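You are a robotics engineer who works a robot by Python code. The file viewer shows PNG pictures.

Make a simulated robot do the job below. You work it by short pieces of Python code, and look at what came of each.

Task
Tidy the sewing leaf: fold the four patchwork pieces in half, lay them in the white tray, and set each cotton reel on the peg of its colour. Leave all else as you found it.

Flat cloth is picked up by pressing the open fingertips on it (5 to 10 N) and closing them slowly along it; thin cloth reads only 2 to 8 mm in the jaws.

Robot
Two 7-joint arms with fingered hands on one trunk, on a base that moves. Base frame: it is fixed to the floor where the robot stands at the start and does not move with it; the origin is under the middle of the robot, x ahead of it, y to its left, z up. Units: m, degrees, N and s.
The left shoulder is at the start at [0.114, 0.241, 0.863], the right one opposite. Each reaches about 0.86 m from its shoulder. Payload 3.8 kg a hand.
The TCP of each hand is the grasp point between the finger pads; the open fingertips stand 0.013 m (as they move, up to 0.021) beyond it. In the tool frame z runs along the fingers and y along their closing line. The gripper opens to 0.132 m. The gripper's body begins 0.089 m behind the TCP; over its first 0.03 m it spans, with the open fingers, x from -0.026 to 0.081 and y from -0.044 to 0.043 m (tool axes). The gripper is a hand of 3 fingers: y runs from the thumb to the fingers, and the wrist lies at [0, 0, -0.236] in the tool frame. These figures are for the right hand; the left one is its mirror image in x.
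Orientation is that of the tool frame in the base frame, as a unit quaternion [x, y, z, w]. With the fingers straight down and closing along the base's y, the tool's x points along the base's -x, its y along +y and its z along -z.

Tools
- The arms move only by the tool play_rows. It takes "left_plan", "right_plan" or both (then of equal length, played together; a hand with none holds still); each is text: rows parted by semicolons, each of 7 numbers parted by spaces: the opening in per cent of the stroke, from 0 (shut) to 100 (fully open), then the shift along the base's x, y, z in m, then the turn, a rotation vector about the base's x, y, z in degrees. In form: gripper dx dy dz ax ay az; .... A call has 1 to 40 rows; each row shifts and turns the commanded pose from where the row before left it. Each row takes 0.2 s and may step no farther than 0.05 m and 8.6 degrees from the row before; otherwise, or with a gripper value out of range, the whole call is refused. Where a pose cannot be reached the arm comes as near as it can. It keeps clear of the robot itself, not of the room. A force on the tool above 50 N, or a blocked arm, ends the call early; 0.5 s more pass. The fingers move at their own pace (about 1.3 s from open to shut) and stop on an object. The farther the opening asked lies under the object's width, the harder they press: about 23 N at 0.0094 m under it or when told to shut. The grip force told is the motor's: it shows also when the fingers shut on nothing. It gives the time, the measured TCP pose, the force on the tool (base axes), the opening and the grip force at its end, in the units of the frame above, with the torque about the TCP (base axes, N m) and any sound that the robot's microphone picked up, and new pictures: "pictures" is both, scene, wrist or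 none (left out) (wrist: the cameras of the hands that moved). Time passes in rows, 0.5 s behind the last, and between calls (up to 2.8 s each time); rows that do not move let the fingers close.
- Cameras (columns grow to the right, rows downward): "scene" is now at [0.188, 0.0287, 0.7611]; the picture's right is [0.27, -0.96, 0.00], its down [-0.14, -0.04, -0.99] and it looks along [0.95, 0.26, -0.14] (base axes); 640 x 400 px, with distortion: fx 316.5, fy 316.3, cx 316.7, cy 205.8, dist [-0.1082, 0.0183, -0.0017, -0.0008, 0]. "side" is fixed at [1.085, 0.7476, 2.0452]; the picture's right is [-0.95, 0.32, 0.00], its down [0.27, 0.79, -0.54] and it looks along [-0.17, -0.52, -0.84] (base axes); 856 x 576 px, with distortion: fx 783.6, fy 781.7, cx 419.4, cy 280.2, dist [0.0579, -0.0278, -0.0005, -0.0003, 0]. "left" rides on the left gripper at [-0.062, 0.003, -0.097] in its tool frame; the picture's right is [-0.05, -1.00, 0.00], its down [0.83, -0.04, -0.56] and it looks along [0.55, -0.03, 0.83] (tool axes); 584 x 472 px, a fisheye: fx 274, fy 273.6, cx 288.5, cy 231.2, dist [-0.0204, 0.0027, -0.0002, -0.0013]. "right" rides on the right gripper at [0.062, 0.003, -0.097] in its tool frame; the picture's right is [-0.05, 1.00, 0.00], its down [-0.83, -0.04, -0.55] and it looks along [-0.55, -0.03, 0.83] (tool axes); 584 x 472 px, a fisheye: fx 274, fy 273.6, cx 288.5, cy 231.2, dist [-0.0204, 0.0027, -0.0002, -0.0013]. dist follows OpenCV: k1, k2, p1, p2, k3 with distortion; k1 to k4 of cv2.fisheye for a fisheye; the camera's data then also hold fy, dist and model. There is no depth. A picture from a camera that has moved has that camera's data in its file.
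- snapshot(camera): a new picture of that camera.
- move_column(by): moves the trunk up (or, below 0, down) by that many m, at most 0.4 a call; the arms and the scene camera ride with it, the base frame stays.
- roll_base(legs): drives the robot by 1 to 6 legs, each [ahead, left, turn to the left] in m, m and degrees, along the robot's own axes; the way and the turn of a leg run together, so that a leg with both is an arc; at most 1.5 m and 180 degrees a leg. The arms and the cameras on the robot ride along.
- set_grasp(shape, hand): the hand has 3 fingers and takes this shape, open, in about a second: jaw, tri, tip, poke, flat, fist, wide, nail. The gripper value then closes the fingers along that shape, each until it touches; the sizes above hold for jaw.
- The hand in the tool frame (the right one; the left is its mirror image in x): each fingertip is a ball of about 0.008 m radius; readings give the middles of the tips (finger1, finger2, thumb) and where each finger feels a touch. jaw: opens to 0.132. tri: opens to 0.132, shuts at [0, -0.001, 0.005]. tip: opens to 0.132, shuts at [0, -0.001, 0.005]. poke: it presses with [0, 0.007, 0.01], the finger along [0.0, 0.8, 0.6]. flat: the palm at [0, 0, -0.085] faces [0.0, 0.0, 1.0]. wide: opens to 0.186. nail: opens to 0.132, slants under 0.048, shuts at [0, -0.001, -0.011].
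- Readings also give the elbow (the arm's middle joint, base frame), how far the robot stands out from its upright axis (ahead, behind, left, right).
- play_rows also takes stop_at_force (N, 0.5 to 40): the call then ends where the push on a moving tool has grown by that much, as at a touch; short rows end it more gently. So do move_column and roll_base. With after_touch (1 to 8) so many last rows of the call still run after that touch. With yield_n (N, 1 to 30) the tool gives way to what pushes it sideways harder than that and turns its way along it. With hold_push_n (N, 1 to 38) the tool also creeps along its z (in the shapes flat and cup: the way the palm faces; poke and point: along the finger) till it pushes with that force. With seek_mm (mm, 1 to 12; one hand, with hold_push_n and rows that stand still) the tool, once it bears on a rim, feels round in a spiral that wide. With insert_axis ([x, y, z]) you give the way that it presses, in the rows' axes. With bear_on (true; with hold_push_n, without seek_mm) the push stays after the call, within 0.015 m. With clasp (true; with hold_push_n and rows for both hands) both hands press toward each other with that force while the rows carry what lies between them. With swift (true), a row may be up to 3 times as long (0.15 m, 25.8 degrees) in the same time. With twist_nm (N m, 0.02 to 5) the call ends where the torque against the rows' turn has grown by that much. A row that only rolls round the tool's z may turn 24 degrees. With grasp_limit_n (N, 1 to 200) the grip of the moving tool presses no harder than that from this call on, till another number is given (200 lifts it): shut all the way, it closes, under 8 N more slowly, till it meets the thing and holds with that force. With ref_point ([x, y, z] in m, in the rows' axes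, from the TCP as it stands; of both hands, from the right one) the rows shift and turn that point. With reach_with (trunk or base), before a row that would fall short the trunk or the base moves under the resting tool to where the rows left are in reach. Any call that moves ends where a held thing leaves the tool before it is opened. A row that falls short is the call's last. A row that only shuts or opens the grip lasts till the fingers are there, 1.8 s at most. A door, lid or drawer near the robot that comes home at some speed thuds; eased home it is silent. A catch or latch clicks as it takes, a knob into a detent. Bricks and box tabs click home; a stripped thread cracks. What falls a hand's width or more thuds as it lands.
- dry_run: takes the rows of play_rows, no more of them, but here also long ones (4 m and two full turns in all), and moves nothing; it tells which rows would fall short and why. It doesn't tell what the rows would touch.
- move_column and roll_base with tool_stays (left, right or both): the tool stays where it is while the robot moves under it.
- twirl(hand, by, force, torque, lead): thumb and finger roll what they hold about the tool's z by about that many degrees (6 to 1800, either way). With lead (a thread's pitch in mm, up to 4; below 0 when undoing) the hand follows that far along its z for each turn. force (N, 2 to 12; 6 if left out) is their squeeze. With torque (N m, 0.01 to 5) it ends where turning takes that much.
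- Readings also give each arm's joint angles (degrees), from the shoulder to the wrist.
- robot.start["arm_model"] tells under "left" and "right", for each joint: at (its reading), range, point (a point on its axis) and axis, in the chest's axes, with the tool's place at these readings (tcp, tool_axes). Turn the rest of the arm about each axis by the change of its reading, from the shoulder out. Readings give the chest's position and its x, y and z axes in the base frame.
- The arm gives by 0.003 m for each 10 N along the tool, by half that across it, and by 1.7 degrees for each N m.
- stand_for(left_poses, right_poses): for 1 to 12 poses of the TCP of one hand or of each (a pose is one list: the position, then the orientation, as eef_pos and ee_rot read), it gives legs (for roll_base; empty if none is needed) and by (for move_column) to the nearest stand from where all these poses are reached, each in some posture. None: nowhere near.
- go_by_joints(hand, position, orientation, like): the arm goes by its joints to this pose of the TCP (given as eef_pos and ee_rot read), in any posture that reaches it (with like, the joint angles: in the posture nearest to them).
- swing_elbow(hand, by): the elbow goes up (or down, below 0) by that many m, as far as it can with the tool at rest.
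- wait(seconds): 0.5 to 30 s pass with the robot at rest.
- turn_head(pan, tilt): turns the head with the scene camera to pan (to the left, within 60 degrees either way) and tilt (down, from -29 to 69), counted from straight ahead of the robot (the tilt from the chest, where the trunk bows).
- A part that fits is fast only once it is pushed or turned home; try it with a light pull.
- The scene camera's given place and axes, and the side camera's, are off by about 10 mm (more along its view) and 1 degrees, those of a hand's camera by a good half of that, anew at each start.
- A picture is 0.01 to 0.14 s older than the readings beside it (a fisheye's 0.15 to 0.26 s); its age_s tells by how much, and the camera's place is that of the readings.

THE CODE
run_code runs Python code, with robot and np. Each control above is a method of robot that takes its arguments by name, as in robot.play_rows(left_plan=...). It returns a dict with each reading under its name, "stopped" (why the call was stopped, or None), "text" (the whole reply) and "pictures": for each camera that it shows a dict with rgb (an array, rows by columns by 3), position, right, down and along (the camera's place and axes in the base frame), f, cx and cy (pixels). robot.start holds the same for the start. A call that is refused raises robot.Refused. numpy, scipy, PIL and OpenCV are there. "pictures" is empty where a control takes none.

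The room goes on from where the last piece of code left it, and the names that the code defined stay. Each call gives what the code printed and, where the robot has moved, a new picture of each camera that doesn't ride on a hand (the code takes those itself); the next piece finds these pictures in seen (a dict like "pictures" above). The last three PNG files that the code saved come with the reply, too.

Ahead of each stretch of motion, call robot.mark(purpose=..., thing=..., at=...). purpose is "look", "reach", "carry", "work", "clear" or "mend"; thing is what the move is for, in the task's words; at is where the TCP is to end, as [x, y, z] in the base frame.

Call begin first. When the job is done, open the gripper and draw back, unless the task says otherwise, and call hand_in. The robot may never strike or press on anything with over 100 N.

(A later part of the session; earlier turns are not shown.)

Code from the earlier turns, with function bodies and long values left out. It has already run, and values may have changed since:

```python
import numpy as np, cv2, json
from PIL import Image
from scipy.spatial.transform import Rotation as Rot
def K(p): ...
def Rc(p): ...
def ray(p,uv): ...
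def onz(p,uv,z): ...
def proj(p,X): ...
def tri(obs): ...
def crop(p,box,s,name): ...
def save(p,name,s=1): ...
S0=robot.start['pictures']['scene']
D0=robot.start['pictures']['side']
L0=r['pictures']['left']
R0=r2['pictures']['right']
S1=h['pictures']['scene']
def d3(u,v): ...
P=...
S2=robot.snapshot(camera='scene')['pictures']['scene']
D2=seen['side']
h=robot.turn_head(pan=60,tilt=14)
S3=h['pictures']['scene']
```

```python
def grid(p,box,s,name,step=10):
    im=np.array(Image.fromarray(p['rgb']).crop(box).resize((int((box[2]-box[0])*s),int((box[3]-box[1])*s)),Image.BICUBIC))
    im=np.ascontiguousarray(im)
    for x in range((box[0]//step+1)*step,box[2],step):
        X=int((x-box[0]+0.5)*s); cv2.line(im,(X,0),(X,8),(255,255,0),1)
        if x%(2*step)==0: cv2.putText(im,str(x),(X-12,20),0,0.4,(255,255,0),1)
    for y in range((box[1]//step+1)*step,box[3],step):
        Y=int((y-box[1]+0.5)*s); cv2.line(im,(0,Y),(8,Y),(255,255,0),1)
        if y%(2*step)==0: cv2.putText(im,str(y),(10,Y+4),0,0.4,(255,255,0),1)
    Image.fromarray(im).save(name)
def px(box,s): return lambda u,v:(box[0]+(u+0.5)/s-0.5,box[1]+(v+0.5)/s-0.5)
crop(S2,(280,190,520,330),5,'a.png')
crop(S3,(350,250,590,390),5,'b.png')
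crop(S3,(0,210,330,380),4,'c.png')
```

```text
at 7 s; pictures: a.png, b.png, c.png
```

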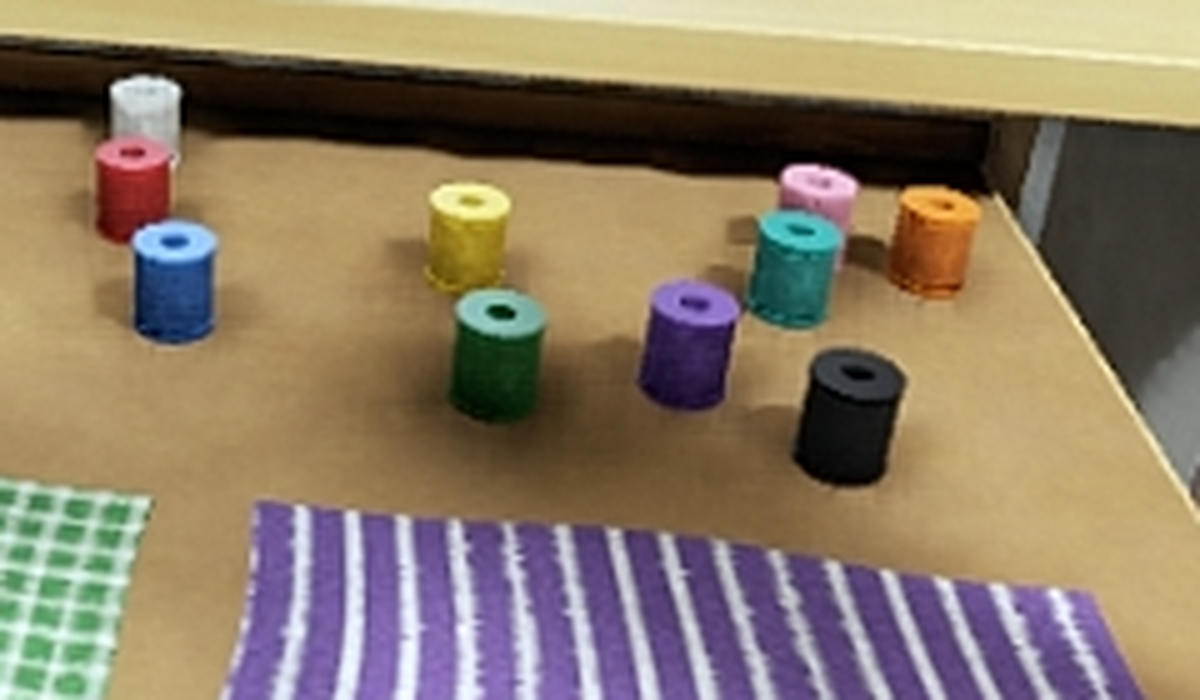

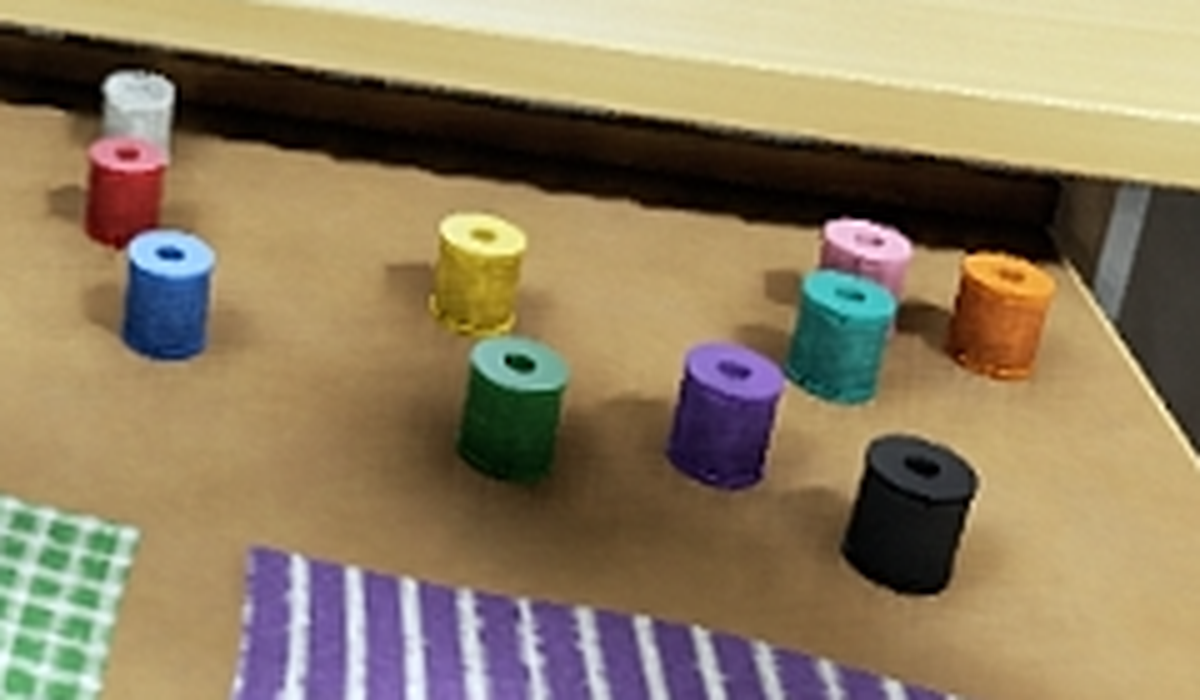

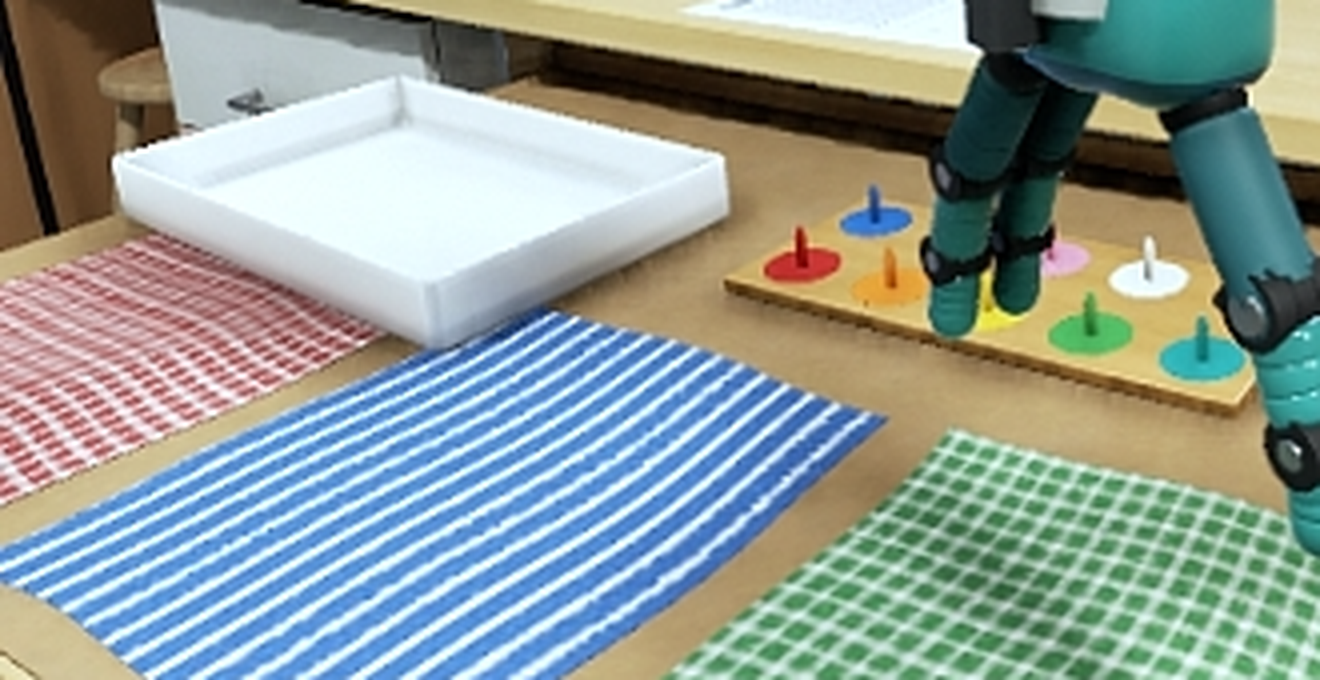

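```python
from scipy.optimize import least_squares
a=px((280,190),5); b=px((350,250),5); c=px((0,210),4); rr=px((340,100),4); ll=px((0,0),3)
def s2(u,v): return ((u+0.5)/2-0.5,(v+0.5)/2-0.5)
for p,n in ((S0,'scene'),(S1,'scene'),(S2,'scene'),(S3,'scene'),(D0,'side'),(D2,'side'),(L0,'left'),(R0,'right')): p['cam']=n
OBS={
 'p_nearR':[(D0,d3(556,93)),(S0,(550,265.5))],
 'p_nearL':[(D0,d3(843,313)),(S0,(109,284)),(S1,s2(581,278)),(L0,(433,216))],
 'p_farL':[(D0,d3(597,545)),(S0,(212,208.5)),(S1,s2(694,205)),(R0,rr(717,136)),(S2,a(256,501)),(S3,b(249,546))],
 'p_farR':[(D0,d3(307,298)),(S0,(396,207)),(R0,rr(97,399)),(S2,a(1093,594))],
 'g_farR':[(D0,d3(642,573)),(S0,(181,209.5)),(S1,s2(638,204)),(R0,rr(768,101)),(S2,a(154,497)),(S3,b(140,528))],
 'g_farL':[(D0,d3(986,862)),(L0,ll(267,315)),(S3,c(951,429)),(S2,s2(335,538))],
 'g_nearL':[(D0,d3(1228,597)),(L0,ll(609,867)),(S2,s2(72,787))],
 'b_farR':[(D0,d3(1036,901)),(L0,ll(221,368)),(S3,c(889,417)),(S2,s2(303,535))],
 'b_nearR':[(D0,d3(1283,627)),(L0,ll(555,889)),(S2,s2(19,780))],
 'blue':[(D0,d3(559,676)),(R0,rr(849,373)),(S2,a(175,242)),(S3,b(170,253))],
 'red':[(D0,d3(523,789)),(R0,rr(874,483)),(S2,a(133,153)),(S3,b(127,154))],
 'white':[(R0,rr(868,583)),(S2,a(146,89)),(S3,b(139,87))],
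 'yellow':[(D0,d3(366,613)),(R0,rr(665,586)),(S2,a(470,201)),(S3,b(484,235))],
 'green':[(D0,d3(441,517)),(R0,rr(647,426)),(S2,a(501,312)),(S3,b(519,362))],
 'purple':[(D0,d3(340,466)),(S2,a(695,303)),(S3,b(734,370))],
 'black':[(D0,d3(323,384)),(S2,a(857,374)),(S3,b(922,466))],
 'teal':[(D0,d3(219,480)),(S2,a(799,230)),(S3,b(850,293))],
 'pink':[(D0,d3(152,508)),(S2,a(820,182)),(S3,b(868,239))],
 'orange':[(D0,d3(114,451)),(R0,rr(267,833)),(S2,a(941,205)),(S3,b(1010,275))],
 'pg_green':[(D0,d3(866,938)),(S3,c(1090,333)),(S2,s2(408,484))],
 'pg_white':[(D0,d3(798,1018)),(S3,c(1149,280))],
 'pg_teal':[(D0,d3(778,862)),(S3,c(1203,359))],
}
CAMS=['scene','side','left','right']
CAL={n:np.zeros(6) for n in CAMS}
def cor(p,cal=None):
    x=(cal or CAL)[p['cam']]; R=Rc(p); q=dict(p)
    q['position']=np.array(p['position'])+x[:3]@R
    R2=Rot.from_rotvec(x[3:]).as_matrix().T@R
    q['right'],q['down'],q['along']=R2
    return q
flat=[k for k in OBS if k[1]=='_']; tops=[k for k in OBS if '_' not in k]
def BA(OBS,flat,tops,zprior=None):
    keys=list(OBS)
    X0=np.array([tri([(cor(p),uv) for p,uv in OBS[k]])[0] for k in keys])
    def un(x): return {n:x[6*i:6*i+6] for i,n in enumerate(CAMS)}, x[24],x[25], x[26:].reshape(-1,3)
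    def res(x):
        cal,z0,z1,X=un(x); out=[]; cc={}
        for k,Xi in zip(keys,X):
            for p,uv in OBS[k]:
                if id(p) not in cc: cc[id(p)]=cor(p,cal)
                out+=list((proj(cc[id(p)],Xi)[0]-uv)/0.6)
            if k in flat: out.append((Xi[2]-z0)/0.001)
            if k in tops: out.append((Xi[2]-z1)/0.0003)
        for n in CAMS:
            s=1 if n in('scene','side') else 0.6
            out+=list(cal[n][:3]/(np.array([0.005,0.005,0.009])*s))+list(cal[n][3:]/(np.radians(0.6)*s))
        if zprior: out.append((z0-zprior)/0.0005)
        return np.array(out)
    s=least_squares(res,np.r_[np.concatenate([CAL[n] for n in CAMS]),0.70,0.735,X0.ravel()],loss='soft_l1',x_scale=0.01)
    cal,z0,z1,X=un(s.x); print('cost',s.cost,len(s.fun),'z',z0,z1)
    return cal,dict(zip(keys,X)),z0,z1
CAL,PTS,Z0,Z1=BA(OBS,flat,tops)
for n in CAMS: print(n,CAL[n][:3],np.degrees(CAL[n][3:]))
for k in PTS: print(k,PTS[k],[np.round(proj(cor(p),PTS[k])[0]-uv,1).tolist() for p,uv in OBS[k]])
```

```text
cost 22.684343757443845 199 z 0.6998582447173483 0.7322403906516647
scene [-0.0087 -0.0005  0.0045] [-0.0198 -0.0564 -0.6622]
side [ 0.003   0.0039 -0.0104] [-0.3297 -0.1168  0.3549]
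left [-0.0004 -0.0011  0.0026] [ 0.1584 -0.2056  0.2922]
right [ 0.0012 -0.0006 -0.0058] [0.1018 0.0429 0.3316]
p_nearR [ 0.3967 -0.0534  0.7002] [[-0.1, -0.5], [-0.1, 0.1]]
p_nearL [0.2988 0.1744 0.7001] [[0.3, -0.0], [0.8, 0.1], [-0.5, -0.1], [-0.2, 0.2]]
p_farL [0.5303 0.2728 0.6995] [[-0.7, -0.4], [-2.0, 0.2], [-1.0, -0.4], [-0.4, -0.0], [0.3, 0.0], [0.6, -0.1]]
p_farR [0.6296 0.0464 0.6994] [[-0.1, -0.2], [1.0, -0.1], [0.0, -0.2], [-1.0, -0.5]]
g_farR [0.5126 0.3009 0.6995] [[-0.1, 0.5], [1.5, -0.0], [0.5, -0.4], [0.4, -0.3], [-0.8, 0.1], [-0.3, 0.1]]
g_farL [0.4114 0.5272 0.7008] [[0.2, 0.3], [0.2, -0.1], [-0.3, 0.3], [0.3, -0.1]]
g_nearL [0.183  0.4289 0.6998] [[-0.1, -0.2], [0.1, -0.4], [-0.3, -0.1]]
b_farR [0.3966 0.5549 0.6998] [[-0.1, -0.1], [-0.3, 0.0], [0.0, 0.2], [-0.0, 0.2]]
b_nearR [0.1647 0.4569 0.6997] [[-0.4, 0.3], [0.1, 0.2], [-0.1, -0.1]]
blue [0.6026 0.3551 0.7322] [[0.2, -0.0], [0.0, 0.2], [-0.1, -0.1], [0.2, 0.2]]
red [0.6533 0.4108 0.7322] [[0.2, -0.0], [0.1, 0.2], [0.0, 0.0], [0.1, 0.1]]
white [0.7082 0.4448 0.7323] [[-0.6, 0.0], [-0.3, 0.1], [-0.1, -0.1]]
yellow [0.6944 0.2813 0.7322] [[0.1, 0.1], [0.0, 0.0], [0.2, -0.0], [-0.0, 0.0]]
green [0.6251 0.2378 0.7323] [[-0.1, 0.2], [0.0, 0.1], [-0.1, 0.2], [0.0, 0.4]]
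purple [0.6694 0.1851 0.7322] [[0.1, 0.2], [0.1, -0.0], [0.0, 0.0]]
black [0.6562 0.1271 0.7322] [[0.0, 0.1], [0.2, -0.2], [-0.1, 0.2]]
teal [0.7447 0.1692 0.7323] [[0.0, 0.1], [0.3, -0.2], [-0.2, 0.2]]
pink [0.7911 0.1736 0.7322] [[0.1, 0.0], [-0.1, -0.2], [0.1, 0.1]]
orange [0.7992 0.1277 0.7322] [[0.0, -0.4], [0.2, 0.0], [0.2, -0.3], [-0.1, -0.1]]
pg_green [0.5015 0.5445 0.7075] [[0.2, 0.0], [0.4, 0.2], [-0.1, -0.1]]
pg_white [0.5595 0.5711 0.7066] [[0.1, 0.0], [0.1, 0.0]]
pg_teal [0.5266 0.4901 0.7073] [[-0.0, -0.0], [-0.1, -0.0]]
at 7 s; pictures: none, as the robot has not moved
```

```python
TH=np.radians(23.4)
EV=np.array([np.cos(TH),np.sin(TH),0]); EU=np.array([-np.sin(TH),np.cos(TH),0]); EZ=np.array([0,0,1.])
def W(v,u,z): return EV*v+EU*u+EZ*z      # leaf axes: v into the desk, u to the left
def Lf(X): X=np.array(X); return np.stack([X@EV,X@EU,X[...,2]],-1)
def top(p,z,vr,ur,s=1000,name=None,gridstep=0.05):
    q=cor(p)
    vs=np.arange(vr[1],vr[0],-1/s); us=np.arange(ur[1],ur[0],-1/s)
    U,V=np.meshgrid(us,vs); X=V[...,None]*EV+U[...,None]*EU+z*EZ
    uv=proj(q,X.reshape(-1,3)).reshape(*U.shape,2).astype(np.float32)
    cc=((X-q['position'])@Rc(q).T); bad=(cc[...,2]<0.02)|((np.hypot(cc[...,0],cc[...,1])/np.maximum(cc[...,2],1e-6)>1.7)&(p['model']!='fisheye'))
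    uv[bad]=-10
    im=cv2.remap(p['rgb'],uv[...,0],uv[...,1],cv2.INTER_CUBIC)
    if gridstep:
        ov=im.copy()
        for u in np.arange(np.ceil(ur[0]/gridstep)*gridstep,ur[1],gridstep):
            x=int(round((ur[1]-u)*s)); cv2.line(ov,(x,0),(x,im.shape[0]),(0,0,0),1)
        for v in np.arange(np.ceil(vr[0]/gridstep)*gridstep,vr[1],gridstep):
            y=int(round((vr[1]-v)*s)); cv2.line(ov,(0,y),(im.shape[1],y),(0,0,0),1)
        im=cv2.addWeighted(ov,0.3,im,0.7,0)
        for u in np.arange(np.ceil(ur[0]/gridstep)*gridstep,ur[1],gridstep):
            x=int(round((ur[1]-u)*s)); cv2.putText(im,'%.2f'%u,(x-14,12),0,0.38,(255,0,0),1)
        for v in np.arange(np.ceil(vr[0]/gridstep)*gridstep,vr[1],gridstep):
            y=int(round((vr[1]-v)*s)); cv2.putText(im,'%.2f'%v,(2,y+4),0,0.38,(255,0,0),1)
    if name: Image.fromarray(im).save(name)
    return im
for k in PTS: print(k,Lf(PTS[k]))
top(S3,0.70,(0.25,1.0),(-0.3,1.1),1000,'a.png')
top(D2,0.70,(0.25,0.9),(-0.3,0.6),1400,'b.png')
top(L0,0.70,(0.2,0.8),(-0.3,1.1),1000,'c.png');
```

```text
p_nearR [ 0.3429 -0.2065  0.7002]
p_nearL [0.3434 0.0414 0.7001]
p_farL [0.595  0.0398 0.6995]
p_farR [ 0.5962 -0.2075  0.6994]
g_farR [0.59   0.0726 0.6995]
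g_farL [0.5869 0.3204 0.7008]
g_nearL [0.3383 0.3209 0.6998]
b_farR [0.5843 0.3517 0.6998]
b_nearR [0.3327 0.3539 0.6997]
blue [0.6941 0.0866 0.7322]
red [0.7627 0.1175 0.7322]
white [0.8267 0.127  0.7323]
yellow [ 0.749  -0.0176  0.7322]
green [ 0.6681 -0.03    0.7323]
purple [ 0.6879 -0.0959  0.7322]
black [ 0.6527 -0.1439  0.7322]
teal [ 0.7507 -0.1405  0.7323]
pink [ 0.7949 -0.1548  0.7322]
orange [ 0.7842 -0.2002  0.7322]
pg_green [0.6765 0.3005 0.7075]
pg_white [0.7403 0.302  0.7066]
pg_teal [0.6779 0.2406 0.7073]
at 7 s; pictures: a.png, b.png, c.png
```

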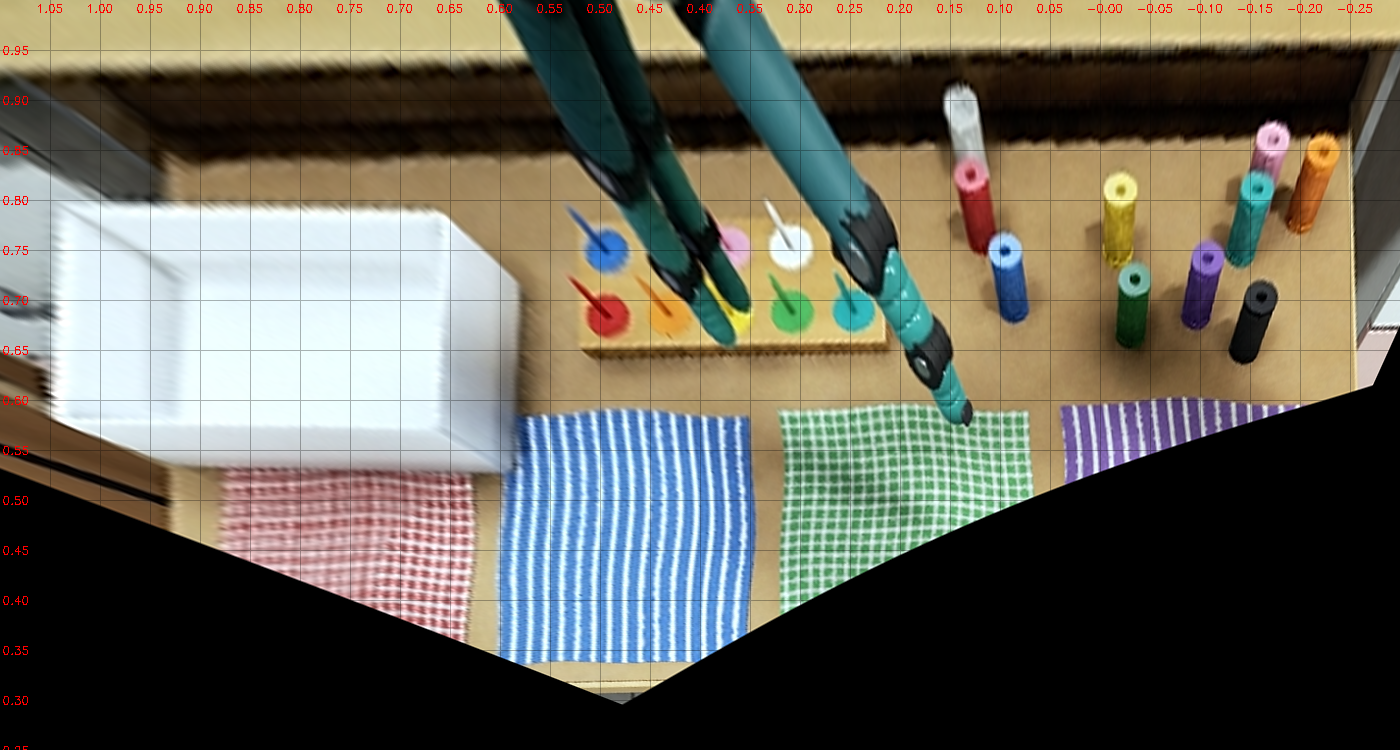

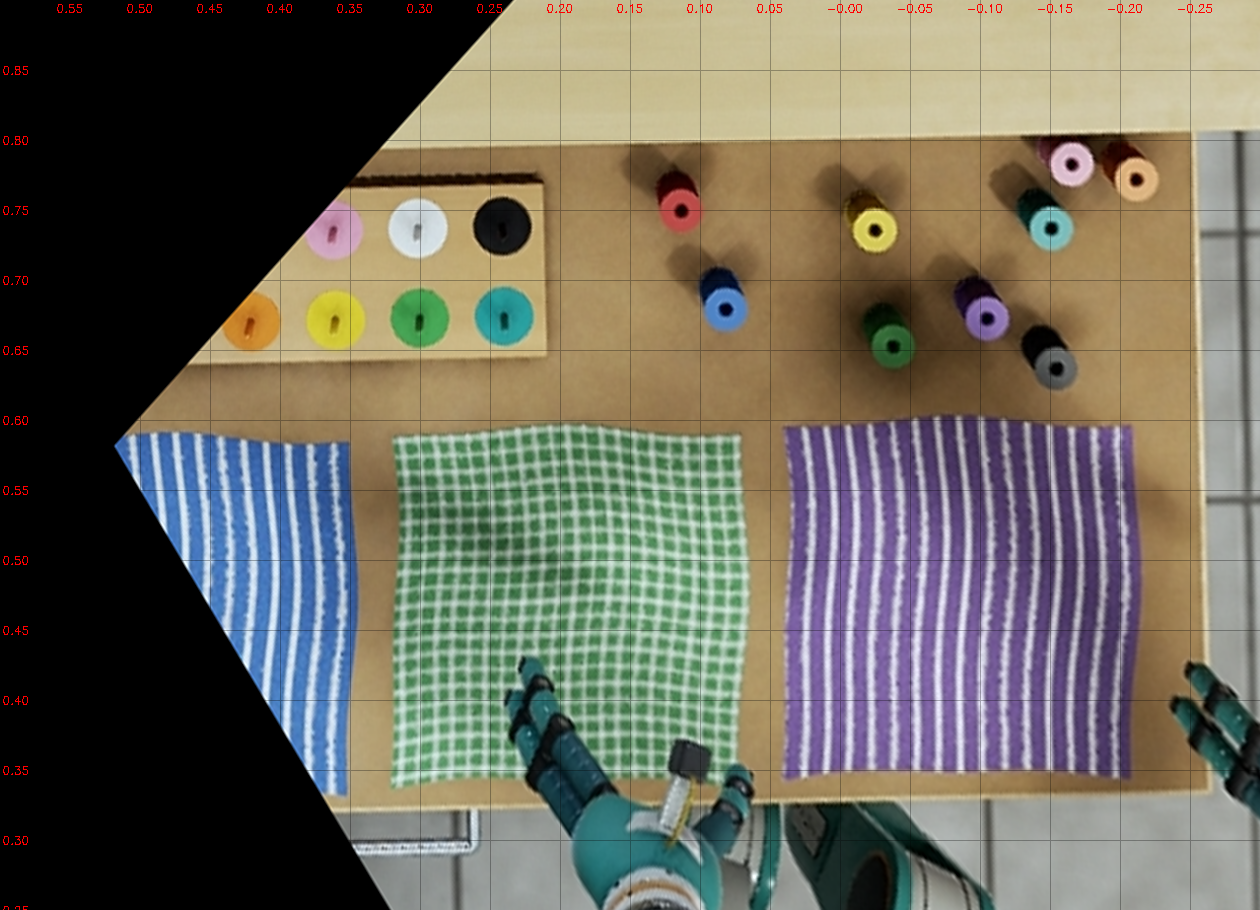

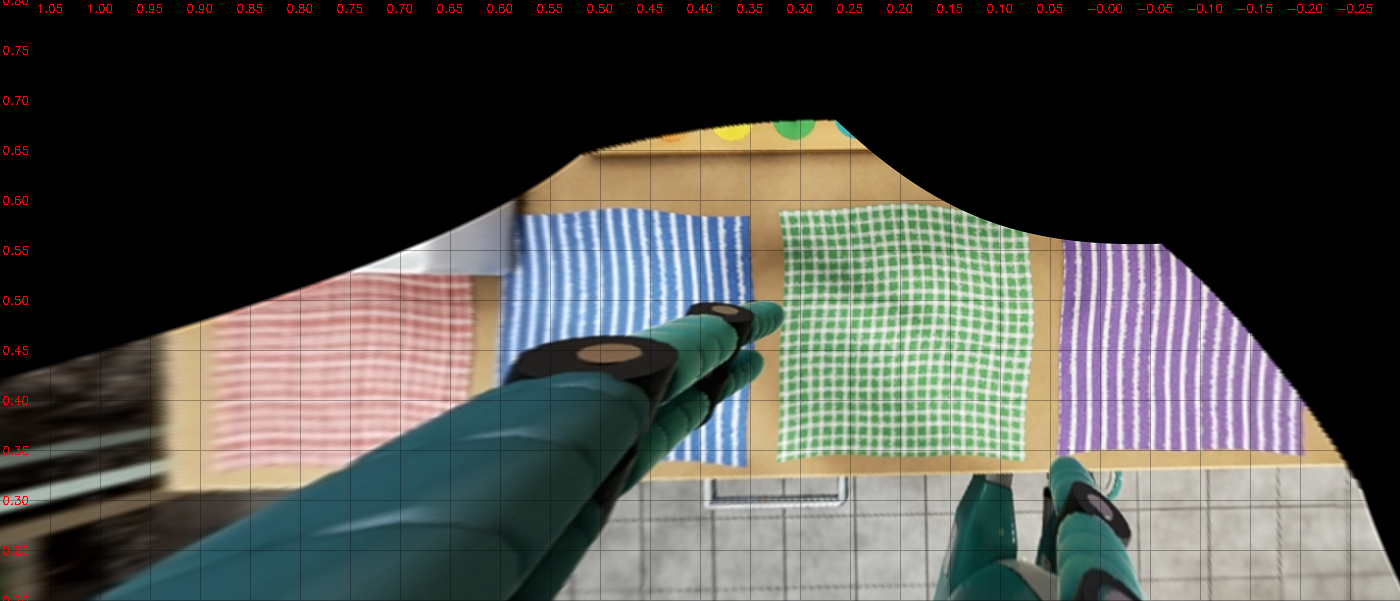

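```python
TH=np.radians(24.5)
EV=np.array([np.cos(TH),np.sin(TH),0]); EU=np.array([-np.sin(TH),np.cos(TH),0])
for k in PTS: print(k,Lf(PTS[k]))
crop(S3,(10,215,210,325),6,'a.png')
crop(S2,(0,180,200,290),6,'b.png')
crop(S1,(0,50,200,130),6,'c.png')
```

```text
p_nearR [ 0.3389 -0.2131  0.7002]
p_nearL [0.3442 0.0348 0.7001]
p_farL [0.5957 0.0284 0.6995]
p_farR [ 0.5921 -0.2189  0.6994]
g_farR [0.5912 0.0613 0.6995]
g_farL [0.5929 0.3091 0.7008]
g_nearL [0.3444 0.3144 0.6998]
b_farR [0.591  0.3405 0.6998]
b_nearR [0.3394 0.3475 0.6997]
blue [0.6956 0.0732 0.7322]
red [0.7648 0.1029 0.7322]
white [0.829  0.1111 0.7323]
yellow [ 0.7485 -0.032   0.7322]
green [ 0.6674 -0.0429  0.7323]
purple [ 0.6859 -0.1091  0.7322]
black [ 0.6498 -0.1564  0.7322]
teal [ 0.7478 -0.1549  0.7323]
pink [ 0.7918 -0.1701  0.7322]
orange [ 0.7802 -0.2152  0.7322]
pg_green [0.6822 0.2875 0.7075]
pg_white [0.746  0.2877 0.7066]
pg_teal [0.6824 0.2276 0.7073]
at 7 s; pictures: a.png, b.png, c.png
```

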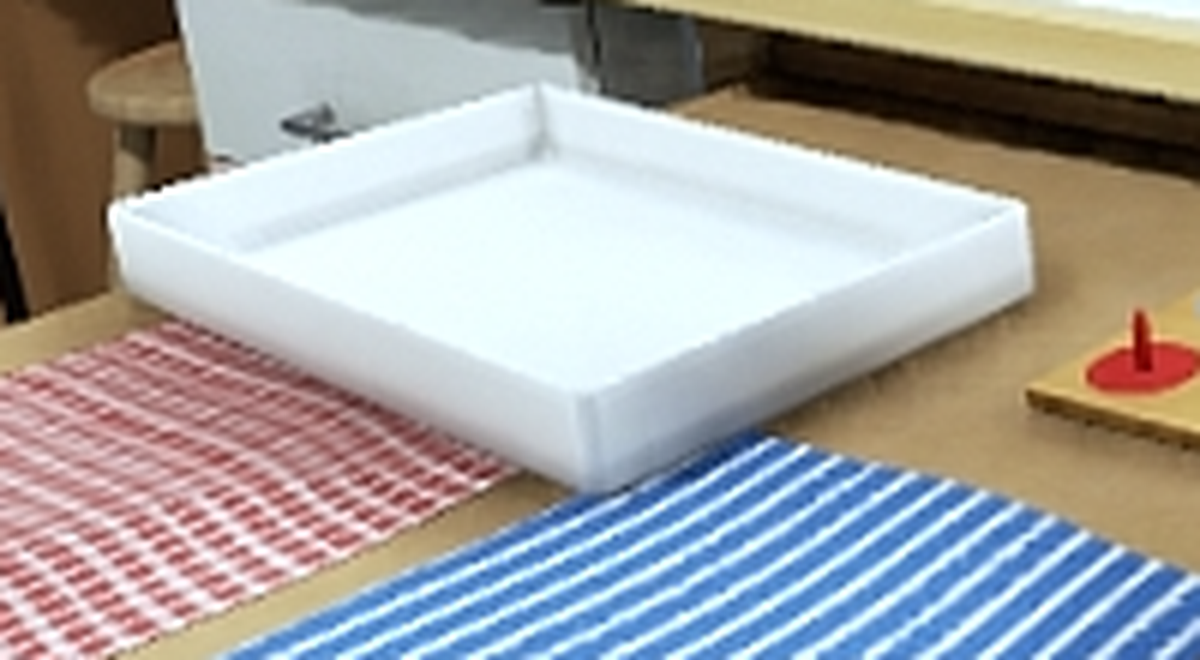

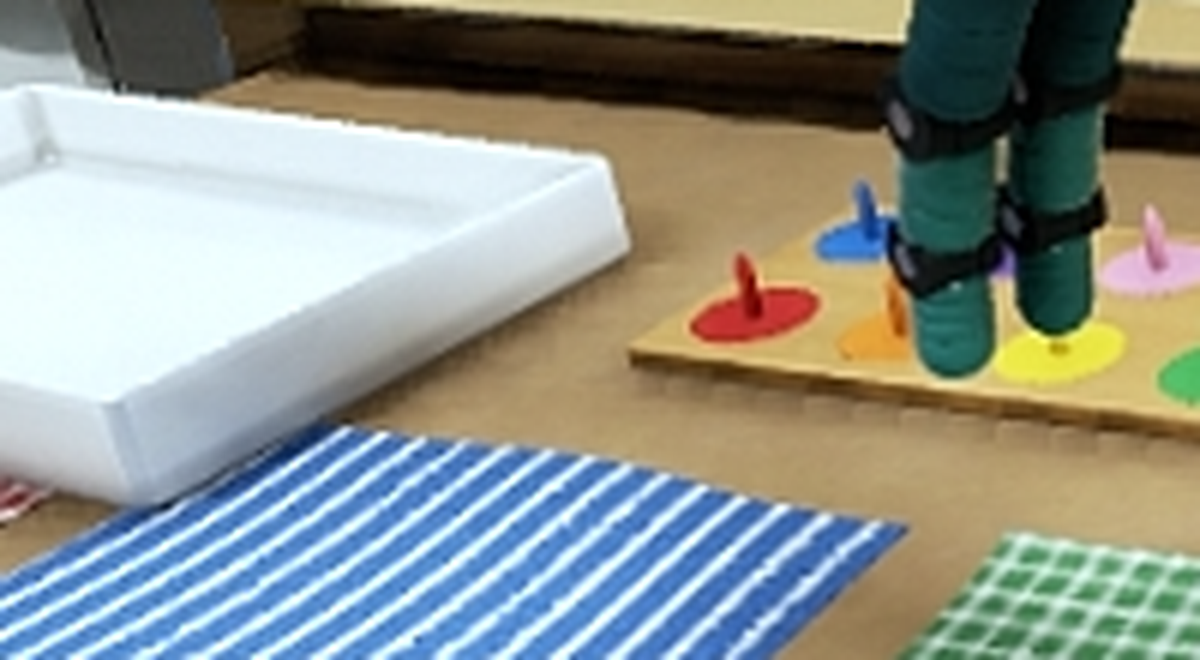

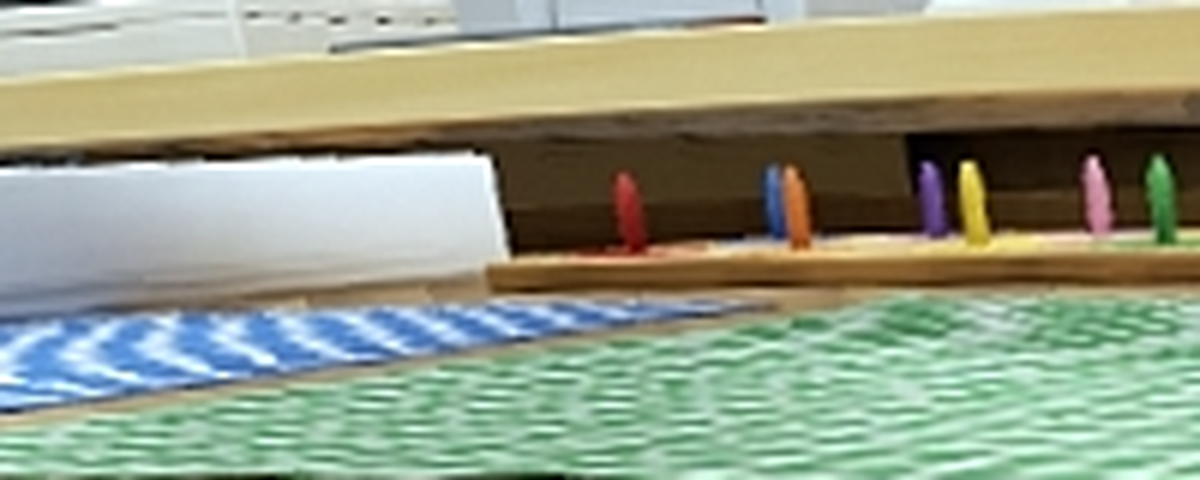

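```python
a=px((10,215),6); b=px((0,180),6); c=px((0,50),6)
def T(*o):
    X,e=tri([(cor(p),uv) for p,uv in o]); return Lf(X),e
print('tray FR top',T((S3,a(1024,203)),(S2,b(603,157)),(S1,c(488,152))))
print('tray FR bot',Lf(onz(cor(S3),a(1035,290),0.70)),Lf(onz(cor(S2),b(632,248),0.70)))
print('tray NR bot',Lf(onz(cor(S3),a(595,494),0.70)),Lf(onz(cor(S2),b(142,505),0.70)))
print('tray NL bot',Lf(onz(cor(S3),a(122,287),0.70)))
for z in (0.735,0.74,0.745):
    print(z,[Lf(onz(cor(S3),a(*uv),z))[0] for uv in ((1024,203),(585,395),(110,203),(538,83))])
print('peg red tip',T((S3,a(1140,310)),(S2,b(742,252)),(S1,c(625,171))))
print('peg red base',Lf(onz(cor(S3),a(1143,368),0.7075)),Lf(onz(cor(S2),b(754,314),0.7075)))
# desk edge: side camera top edge, scene cameras
def plane_line(p,uv1,uv2):
    q=cor(p); d=ray(q,[uv1,uv2]); n=np.cross(d[0],d[1]); n/=np.linalg.norm(n); return n,n@q['position']
for z in (0.76,0.77,0.78,0.79,0.80):
    print(z,Lf(onz(cor(D2),[(223,158),(432,347),(680,574)],z)).round(3).tolist())
crop(S0,(300,130,620,200),4,'a.png'); crop(S2,(300,160,640,240),4,'b.png')
```

```text
tray FR top (array([0.7281, 0.5663, 0.7393]), [array([ 0.3, -0.1]), array([0.4, 0. ]), array([-0.9,  0. ])])
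tray FR bot [[0.7294 0.5681 0.7   ]] [[0.7314 0.5689 0.7   ]]
tray NR bot [[0.5397 0.5812 0.7   ]] [[0.5416 0.5842 0.7   ]]
tray NL bot [[0.5543 0.9217 0.7   ]]
0.735 [array([0.7352, 0.5748, 0.735 ]), array([0.5428, 0.5809, 0.735 ]), array([0.5596, 0.9274, 0.735 ]), array([0.7489, 0.9144, 0.735 ])]
0.74 [array([0.7259, 0.565 , 0.74  ]), array([0.5369, 0.571 , 0.74  ]), array([0.5533, 0.9115, 0.74  ]), array([0.7394, 0.8987, 0.74  ])]
0.745 [array([0.7166, 0.5552, 0.745 ]), array([0.5309, 0.5611, 0.745 ]), array([0.547 , 0.8956, 0.745 ]), array([0.7298, 0.883 , 0.745 ])]
peg red tip (array([0.6825, 0.4667, 0.7313]), [array([ 0.3, -0.3]), array([0.1, 0.2]), array([-0.6,  0. ])])
peg red base [[0.6817 0.4685 0.7075]] [[0.6832 0.4693 0.7075]]
0.76 [[0.828, -0.888, 0.76], [0.822, -0.242, 0.76], [0.818, 0.311, 0.76]]
0.77 [[0.832, -0.879, 0.77], [0.825, -0.238, 0.77], [0.822, 0.311, 0.77]]
0.78 [[0.836, -0.87, 0.78], [0.829, -0.235, 0.78], [0.826, 0.31, 0.78]]
0.79 [[0.839, -0.861, 0.79], [0.833, -0.231, 0.79], [0.83, 0.31, 0.79]]
0.8 [[0.843, -0.853, 0.8], [0.837, -0.227, 0.8], [0.833, 0.309, 0.8]]
at 7 s; pictures: a.png, b.png
```

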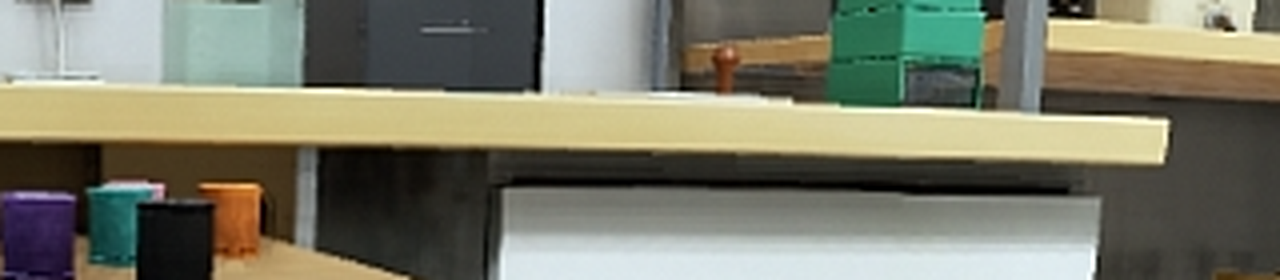

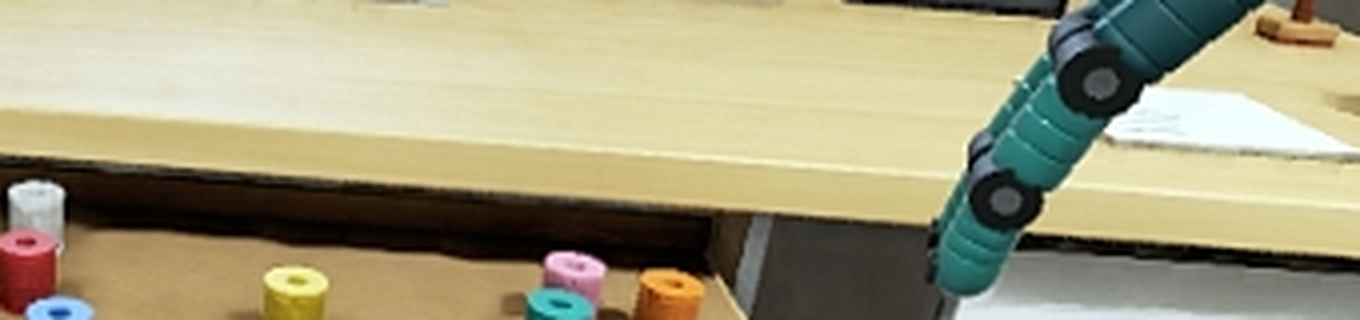

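```python
a=px((300,130),4); b=px((300,160),4)
print('desk corner',T((S0,a(1169,119)),(D2,(223,158))))
def onv(p,uv,v):
    q=cor(p); d=ray(q,uv); o=q['position']; t=(v-o@EV)/(d@EV); return Lf(o+d*t[:,None])
for v in (0.82,0.83,0.84):
    print(v,'S0 top/bot',onv(S0,[a(400,87),a(400,147)],v).round(4).tolist(),'S2',onv(S2,[b(700,155),b(700,207)],v).round(4).tolist())
AM=robot.start['arm_model']
def fk(side,q,full=False):
    m=AM[side]; R=np.eye(3); t=np.zeros(3); pts=[]
    for i in range(7):
        ax=np.array(m['axis'][i]); pt=np.array(m['point'][i]); pts.append(R@pt+t)
        Ri=Rot.from_rotvec(ax/np.linalg.norm(ax)*np.radians(q[i]-m['at'][i])).as_matrix()
        t=t+R@(pt-Ri@pt); R=R@Ri
    p=R@np.array(m['tcp'])+t; Rt=R@np.array(m['tool_axes']).T
    return (p,Rt,pts) if full else (p,Rt)
st=h
C=np.array(st['chest axes']).T; cp=np.array(st['chest position'])
for s in ('left','right'):
    p,R=fk(s,st[s+'_joint angles']); print(C@p+cp,st[s+'_eef_pos'],Rot.from_matrix(C@R).as_quat())
```

```text
desk corner (array([ 0.8344, -0.8717,  0.7797]), [array([-0.5,  0.3]), array([ 0.1, -0.6])])
0.82 S0 top/bot [[0.82, -0.3182, 0.7825], [0.82, -0.3196, 0.7512]] S2 [[0.82, -0.2283, 0.7846], [0.82, -0.2338, 0.7567]]
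0.83 S0 top/bot [[0.83, -0.3225, 0.7828], [0.83, -0.3239, 0.751]] S2 [[0.83, -0.2317, 0.781], [0.83, -0.2374, 0.7526]]
0.84 S0 top/bot [[0.84, -0.3269, 0.7832], [0.84, -0.3283, 0.7509]] S2 [[0.84, -0.2352, 0.7774], [0.84, -0.2409, 0.7485]]
[0.3621 0.3323 0.8331] [0.3617, 0.3324, 0.8335] [ 0.0004  1.     -0.0001 -0.0007]
[ 0.5503 -0.0387  0.88  ] [0.549, -0.0376, 0.8798] [-0.0001  1.      0.0006  0.0007]
at 7 s; pictures: none, as the robot has not moved
```

```python
ST=h
def upd(r):
    global ST
    ST=r; return r
def pose(s): return np.array(ST[s+'_eef_pos'],float),Rot.from_quat(ST[s+'_ee_rot'])
def ori(yaw,lean=0,side=0):
    """tool down; yaw: direction of tool y, degrees from +v toward +u; lean>0: fingers point forward (+v); side>0: fingers point left"""
    y=EV*np.cos(np.radians(yaw))+EU*np.sin(np.radians(yaw)); z=-EZ; x=np.cross(y,z)
    return Rot.from_rotvec(EV*np.radians(side))*Rot.from_rotvec(-EU*np.radians(lean))*Rot.from_matrix(np.c_[x,y,z])
def brief(r=None):
    r=r or ST
    print('t',r['time_s'],'stopped',r['stopped'],'base',np.round(Lf(np.r_[r['robot x, y, heading'][:2],0])[:2],4),r['robot x, y, heading'][2],'chest z',r['chest position'][2])
    for s in ('left','right'):
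        R=Rot.from_quat(r[s+'_ee_rot']).as_matrix()
        print(' ',s,Lf(r[s+'_eef_pos']),'z',Lf(R[:,2]).round(3),'y',Lf(R[:,1]).round(3),'F',Lf(r[s+'_contact_force']).round(1),'open',r[s+'_opening'],'gf',r[s+'_gripper_force'],'q',r[s+'_joint angles'])
    known=('time_s','left_','right_','trunk travel','robot x','stands out','chest ','head pan')
    for l in r['text'].split('\n'):
        if not l.startswith(known) or 'touch' in l: print('  >',l)
def drive(v,u,head=None,**kw):
    x,y,hd=ST['robot x, y, heading']; head=np.degrees(TH) if head is None else head
    d=W(v,u,0)[:2]-np.array([x,y]); tn=head-hd; a_=np.radians(hd+tn/2)
    k=1 if abs(tn)<1e-3 else np.radians(tn/2)/np.sin(np.radians(tn/2))
    leg=[float(k*(d[0]*np.cos(a_)+d[1]*np.sin(a_))),float(k*(-d[0]*np.sin(a_)+d[1]*np.cos(a_))),float(tn)]
    return upd(robot.roll_base(legs=[leg],**kw))
def snap(c):
    p=robot.snapshot(camera=c)['pictures'][c]; p['cam']=c; return p
robot.mark(purpose='reach',thing='purple patchwork piece',at=W(0.468,-0.092,0.74).tolist())
drive(0.0,0.045); brief()
upd(robot.turn_head(pan=-10,tilt=42)); print(ST['head pan, tilt'])
S4=ST['pictures']['scene']; S4['cam']='scene'
```

```text
t 8.4 stopped None base [0.0011 0.0476] 24.5 chest z 1.1383
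  left [0.3572 0.3806 0.8329] z [ 0.002 -0.002 -1.   ] y [-0.002  1.    -0.002] F [0.1 0.9 0.1] open 0.1316 gf 0.1 q [32.9, 76.2, -18.4, 126.7, -103.9, 94.5, -40.4]
  right [0.546  0.0104 0.879 ] z [ 0.001 -0.006 -1.   ] y [-0.002  1.    -0.006] F [-0.5  0.7  0. ] open 0.132 gf 0.0 q [101.1, 35.5, -75.2, 76.0, -91.4, 86.5, 151.8]
[-9.9, 41.9]
at 10 s; pictures: scene, side
```

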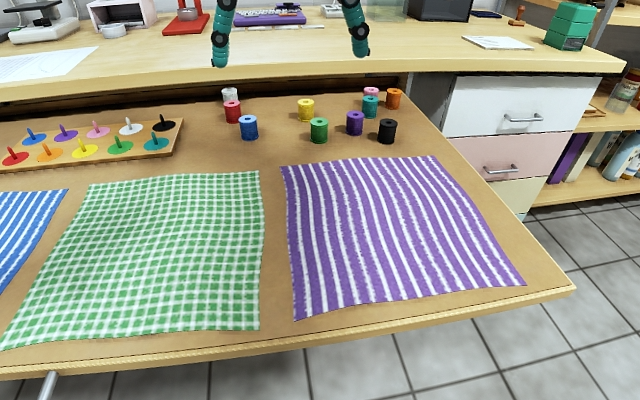

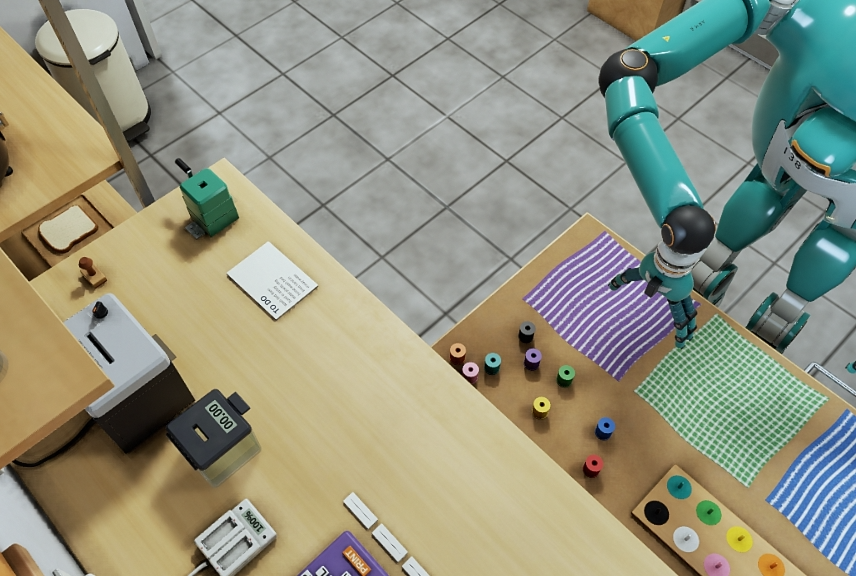

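```python
from scipy.interpolate import PchipInterpolator
from scipy.spatial.transform import RotationSpline, Slerp
OPEN=0.132
GRIP={'left':100.,'right':100.}
def rows_from(side,P,Rs,G,p0=None,R0=None):
    p,R=pose(side)
    if p0 is not None: p=p0
    if R0 is not None: R=R0
    out=[]
    for Pi,Ri,g in zip(P,Rs,G):
        d=Pi-p; rv=np.degrees((Ri*R.inv()).as_rotvec())
        out.append('%.2f %.5f %.5f %.5f %.3f %.3f %.3f'%(g,*d,*rv)); p,R=Pi,Ri
    return '; '.join(out)
def path(side,wps,p0=None,R0=None,g0=None,ease=True):
    """wps: list of (rows, (v,u,z) or None, Rot or None, grip% or None); smooth through the points"""
    p,R=pose(side)
    if p0 is not None: p=p0
    if R0 is not None: R=R0
    g=GRIP[side] if g0 is None else g0
    ts=[0];Ps=[p];Rs=[R];Gs=[g]
    for n,X,Ri,gi in wps:
        ts.append(ts[-1]+n); Ps.append(Ps[-1] if X is None else W(*X)); Rs.append(Rs[-1] if Ri is None else Ri); Gs.append(Gs[-1] if gi is None else gi)
    ts=np.array(ts,float); t=np.arange(1,int(ts[-1])+1)
    def ip(Y):
        Y=np.array(Y,float)
        if ease: return PchipInterpolator(np.r_[-1,ts,ts[-1]+1],np.concatenate([Y[:1],Y,Y[-1:]]))(t)
        return np.stack([np.interp(t,ts,y) for y in Y.reshape(len(ts),-1).T],-1).reshape((len(t),)+Y.shape[1:])
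    PL=ip(Lf(np.array(Ps))); P=np.array([W(*x) for x in PL])
    ang=np.r_[0,np.cumsum([(Rs[i+1]*Rs[i].inv()).magnitude()+1e-7 for i in range(len(Rs)-1)])]
    Rr=Slerp(ang,Rot.concatenate(Rs))(np.clip(ip(ang),0,ang[-1]))
    G=np.clip(np.interp(t,ts,Gs),0,100)
    return rows_from(side,P,[Rr[i] for i in range(len(t))],G,p,R),G[-1]
def go(left=None,right=None,dry=False,**kw):
    pl={};gg={}
    for s,w in (('left',left),('right',right)):
        if w is not None:
            pl[s+'_plan'],gg[s]=path(s,w,ease=kw.get('ease',True),p0=kw.get(s+'_p0'),R0=kw.get(s+'_R0'))
    for k in ('ease','left_p0','right_p0','left_R0','right_R0'): kw.pop(k,None)
    if dry:
        r=robot.dry_run(**pl); print('DRY',r['text'][:900]); return r
    r=upd(robot.play_rows(**pl,**kw)); GRIP.update(gg)
    for k,p in r['pictures'].items(): p['cam']=k
    brief(); return r
top(S4,0.70,(0.28,0.9),(-0.3,0.55),1500,'a.png')
RN=ori(180)
pc=lambda w:100*w/OPEN
go(left=[(14,(0.468,0.06,0.80),RN,pc(0.06)),(6,(0.468,-0.007,0.74),RN,pc(0.05))],right=[(14,(0.47,-0.165,0.80),RN,pc(0.06)),(6,(0.468,-0.177,0.74),RN,pc(0.05))],dry=True)
```

```text
DRY every row is in reach
left fingertips at the last pose, as now bent (base frame): [[0.356, 0.168, 0.736], [0.366, 0.146, 0.736], [0.497, 0.219, 0.737]]
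right fingertips at the last pose, as now bent (base frame): [[0.437, -0.009, 0.736], [0.427, 0.013, 0.736], [0.568, 0.064, 0.737]]
at 10 s; pictures: scene, side, a.png
```

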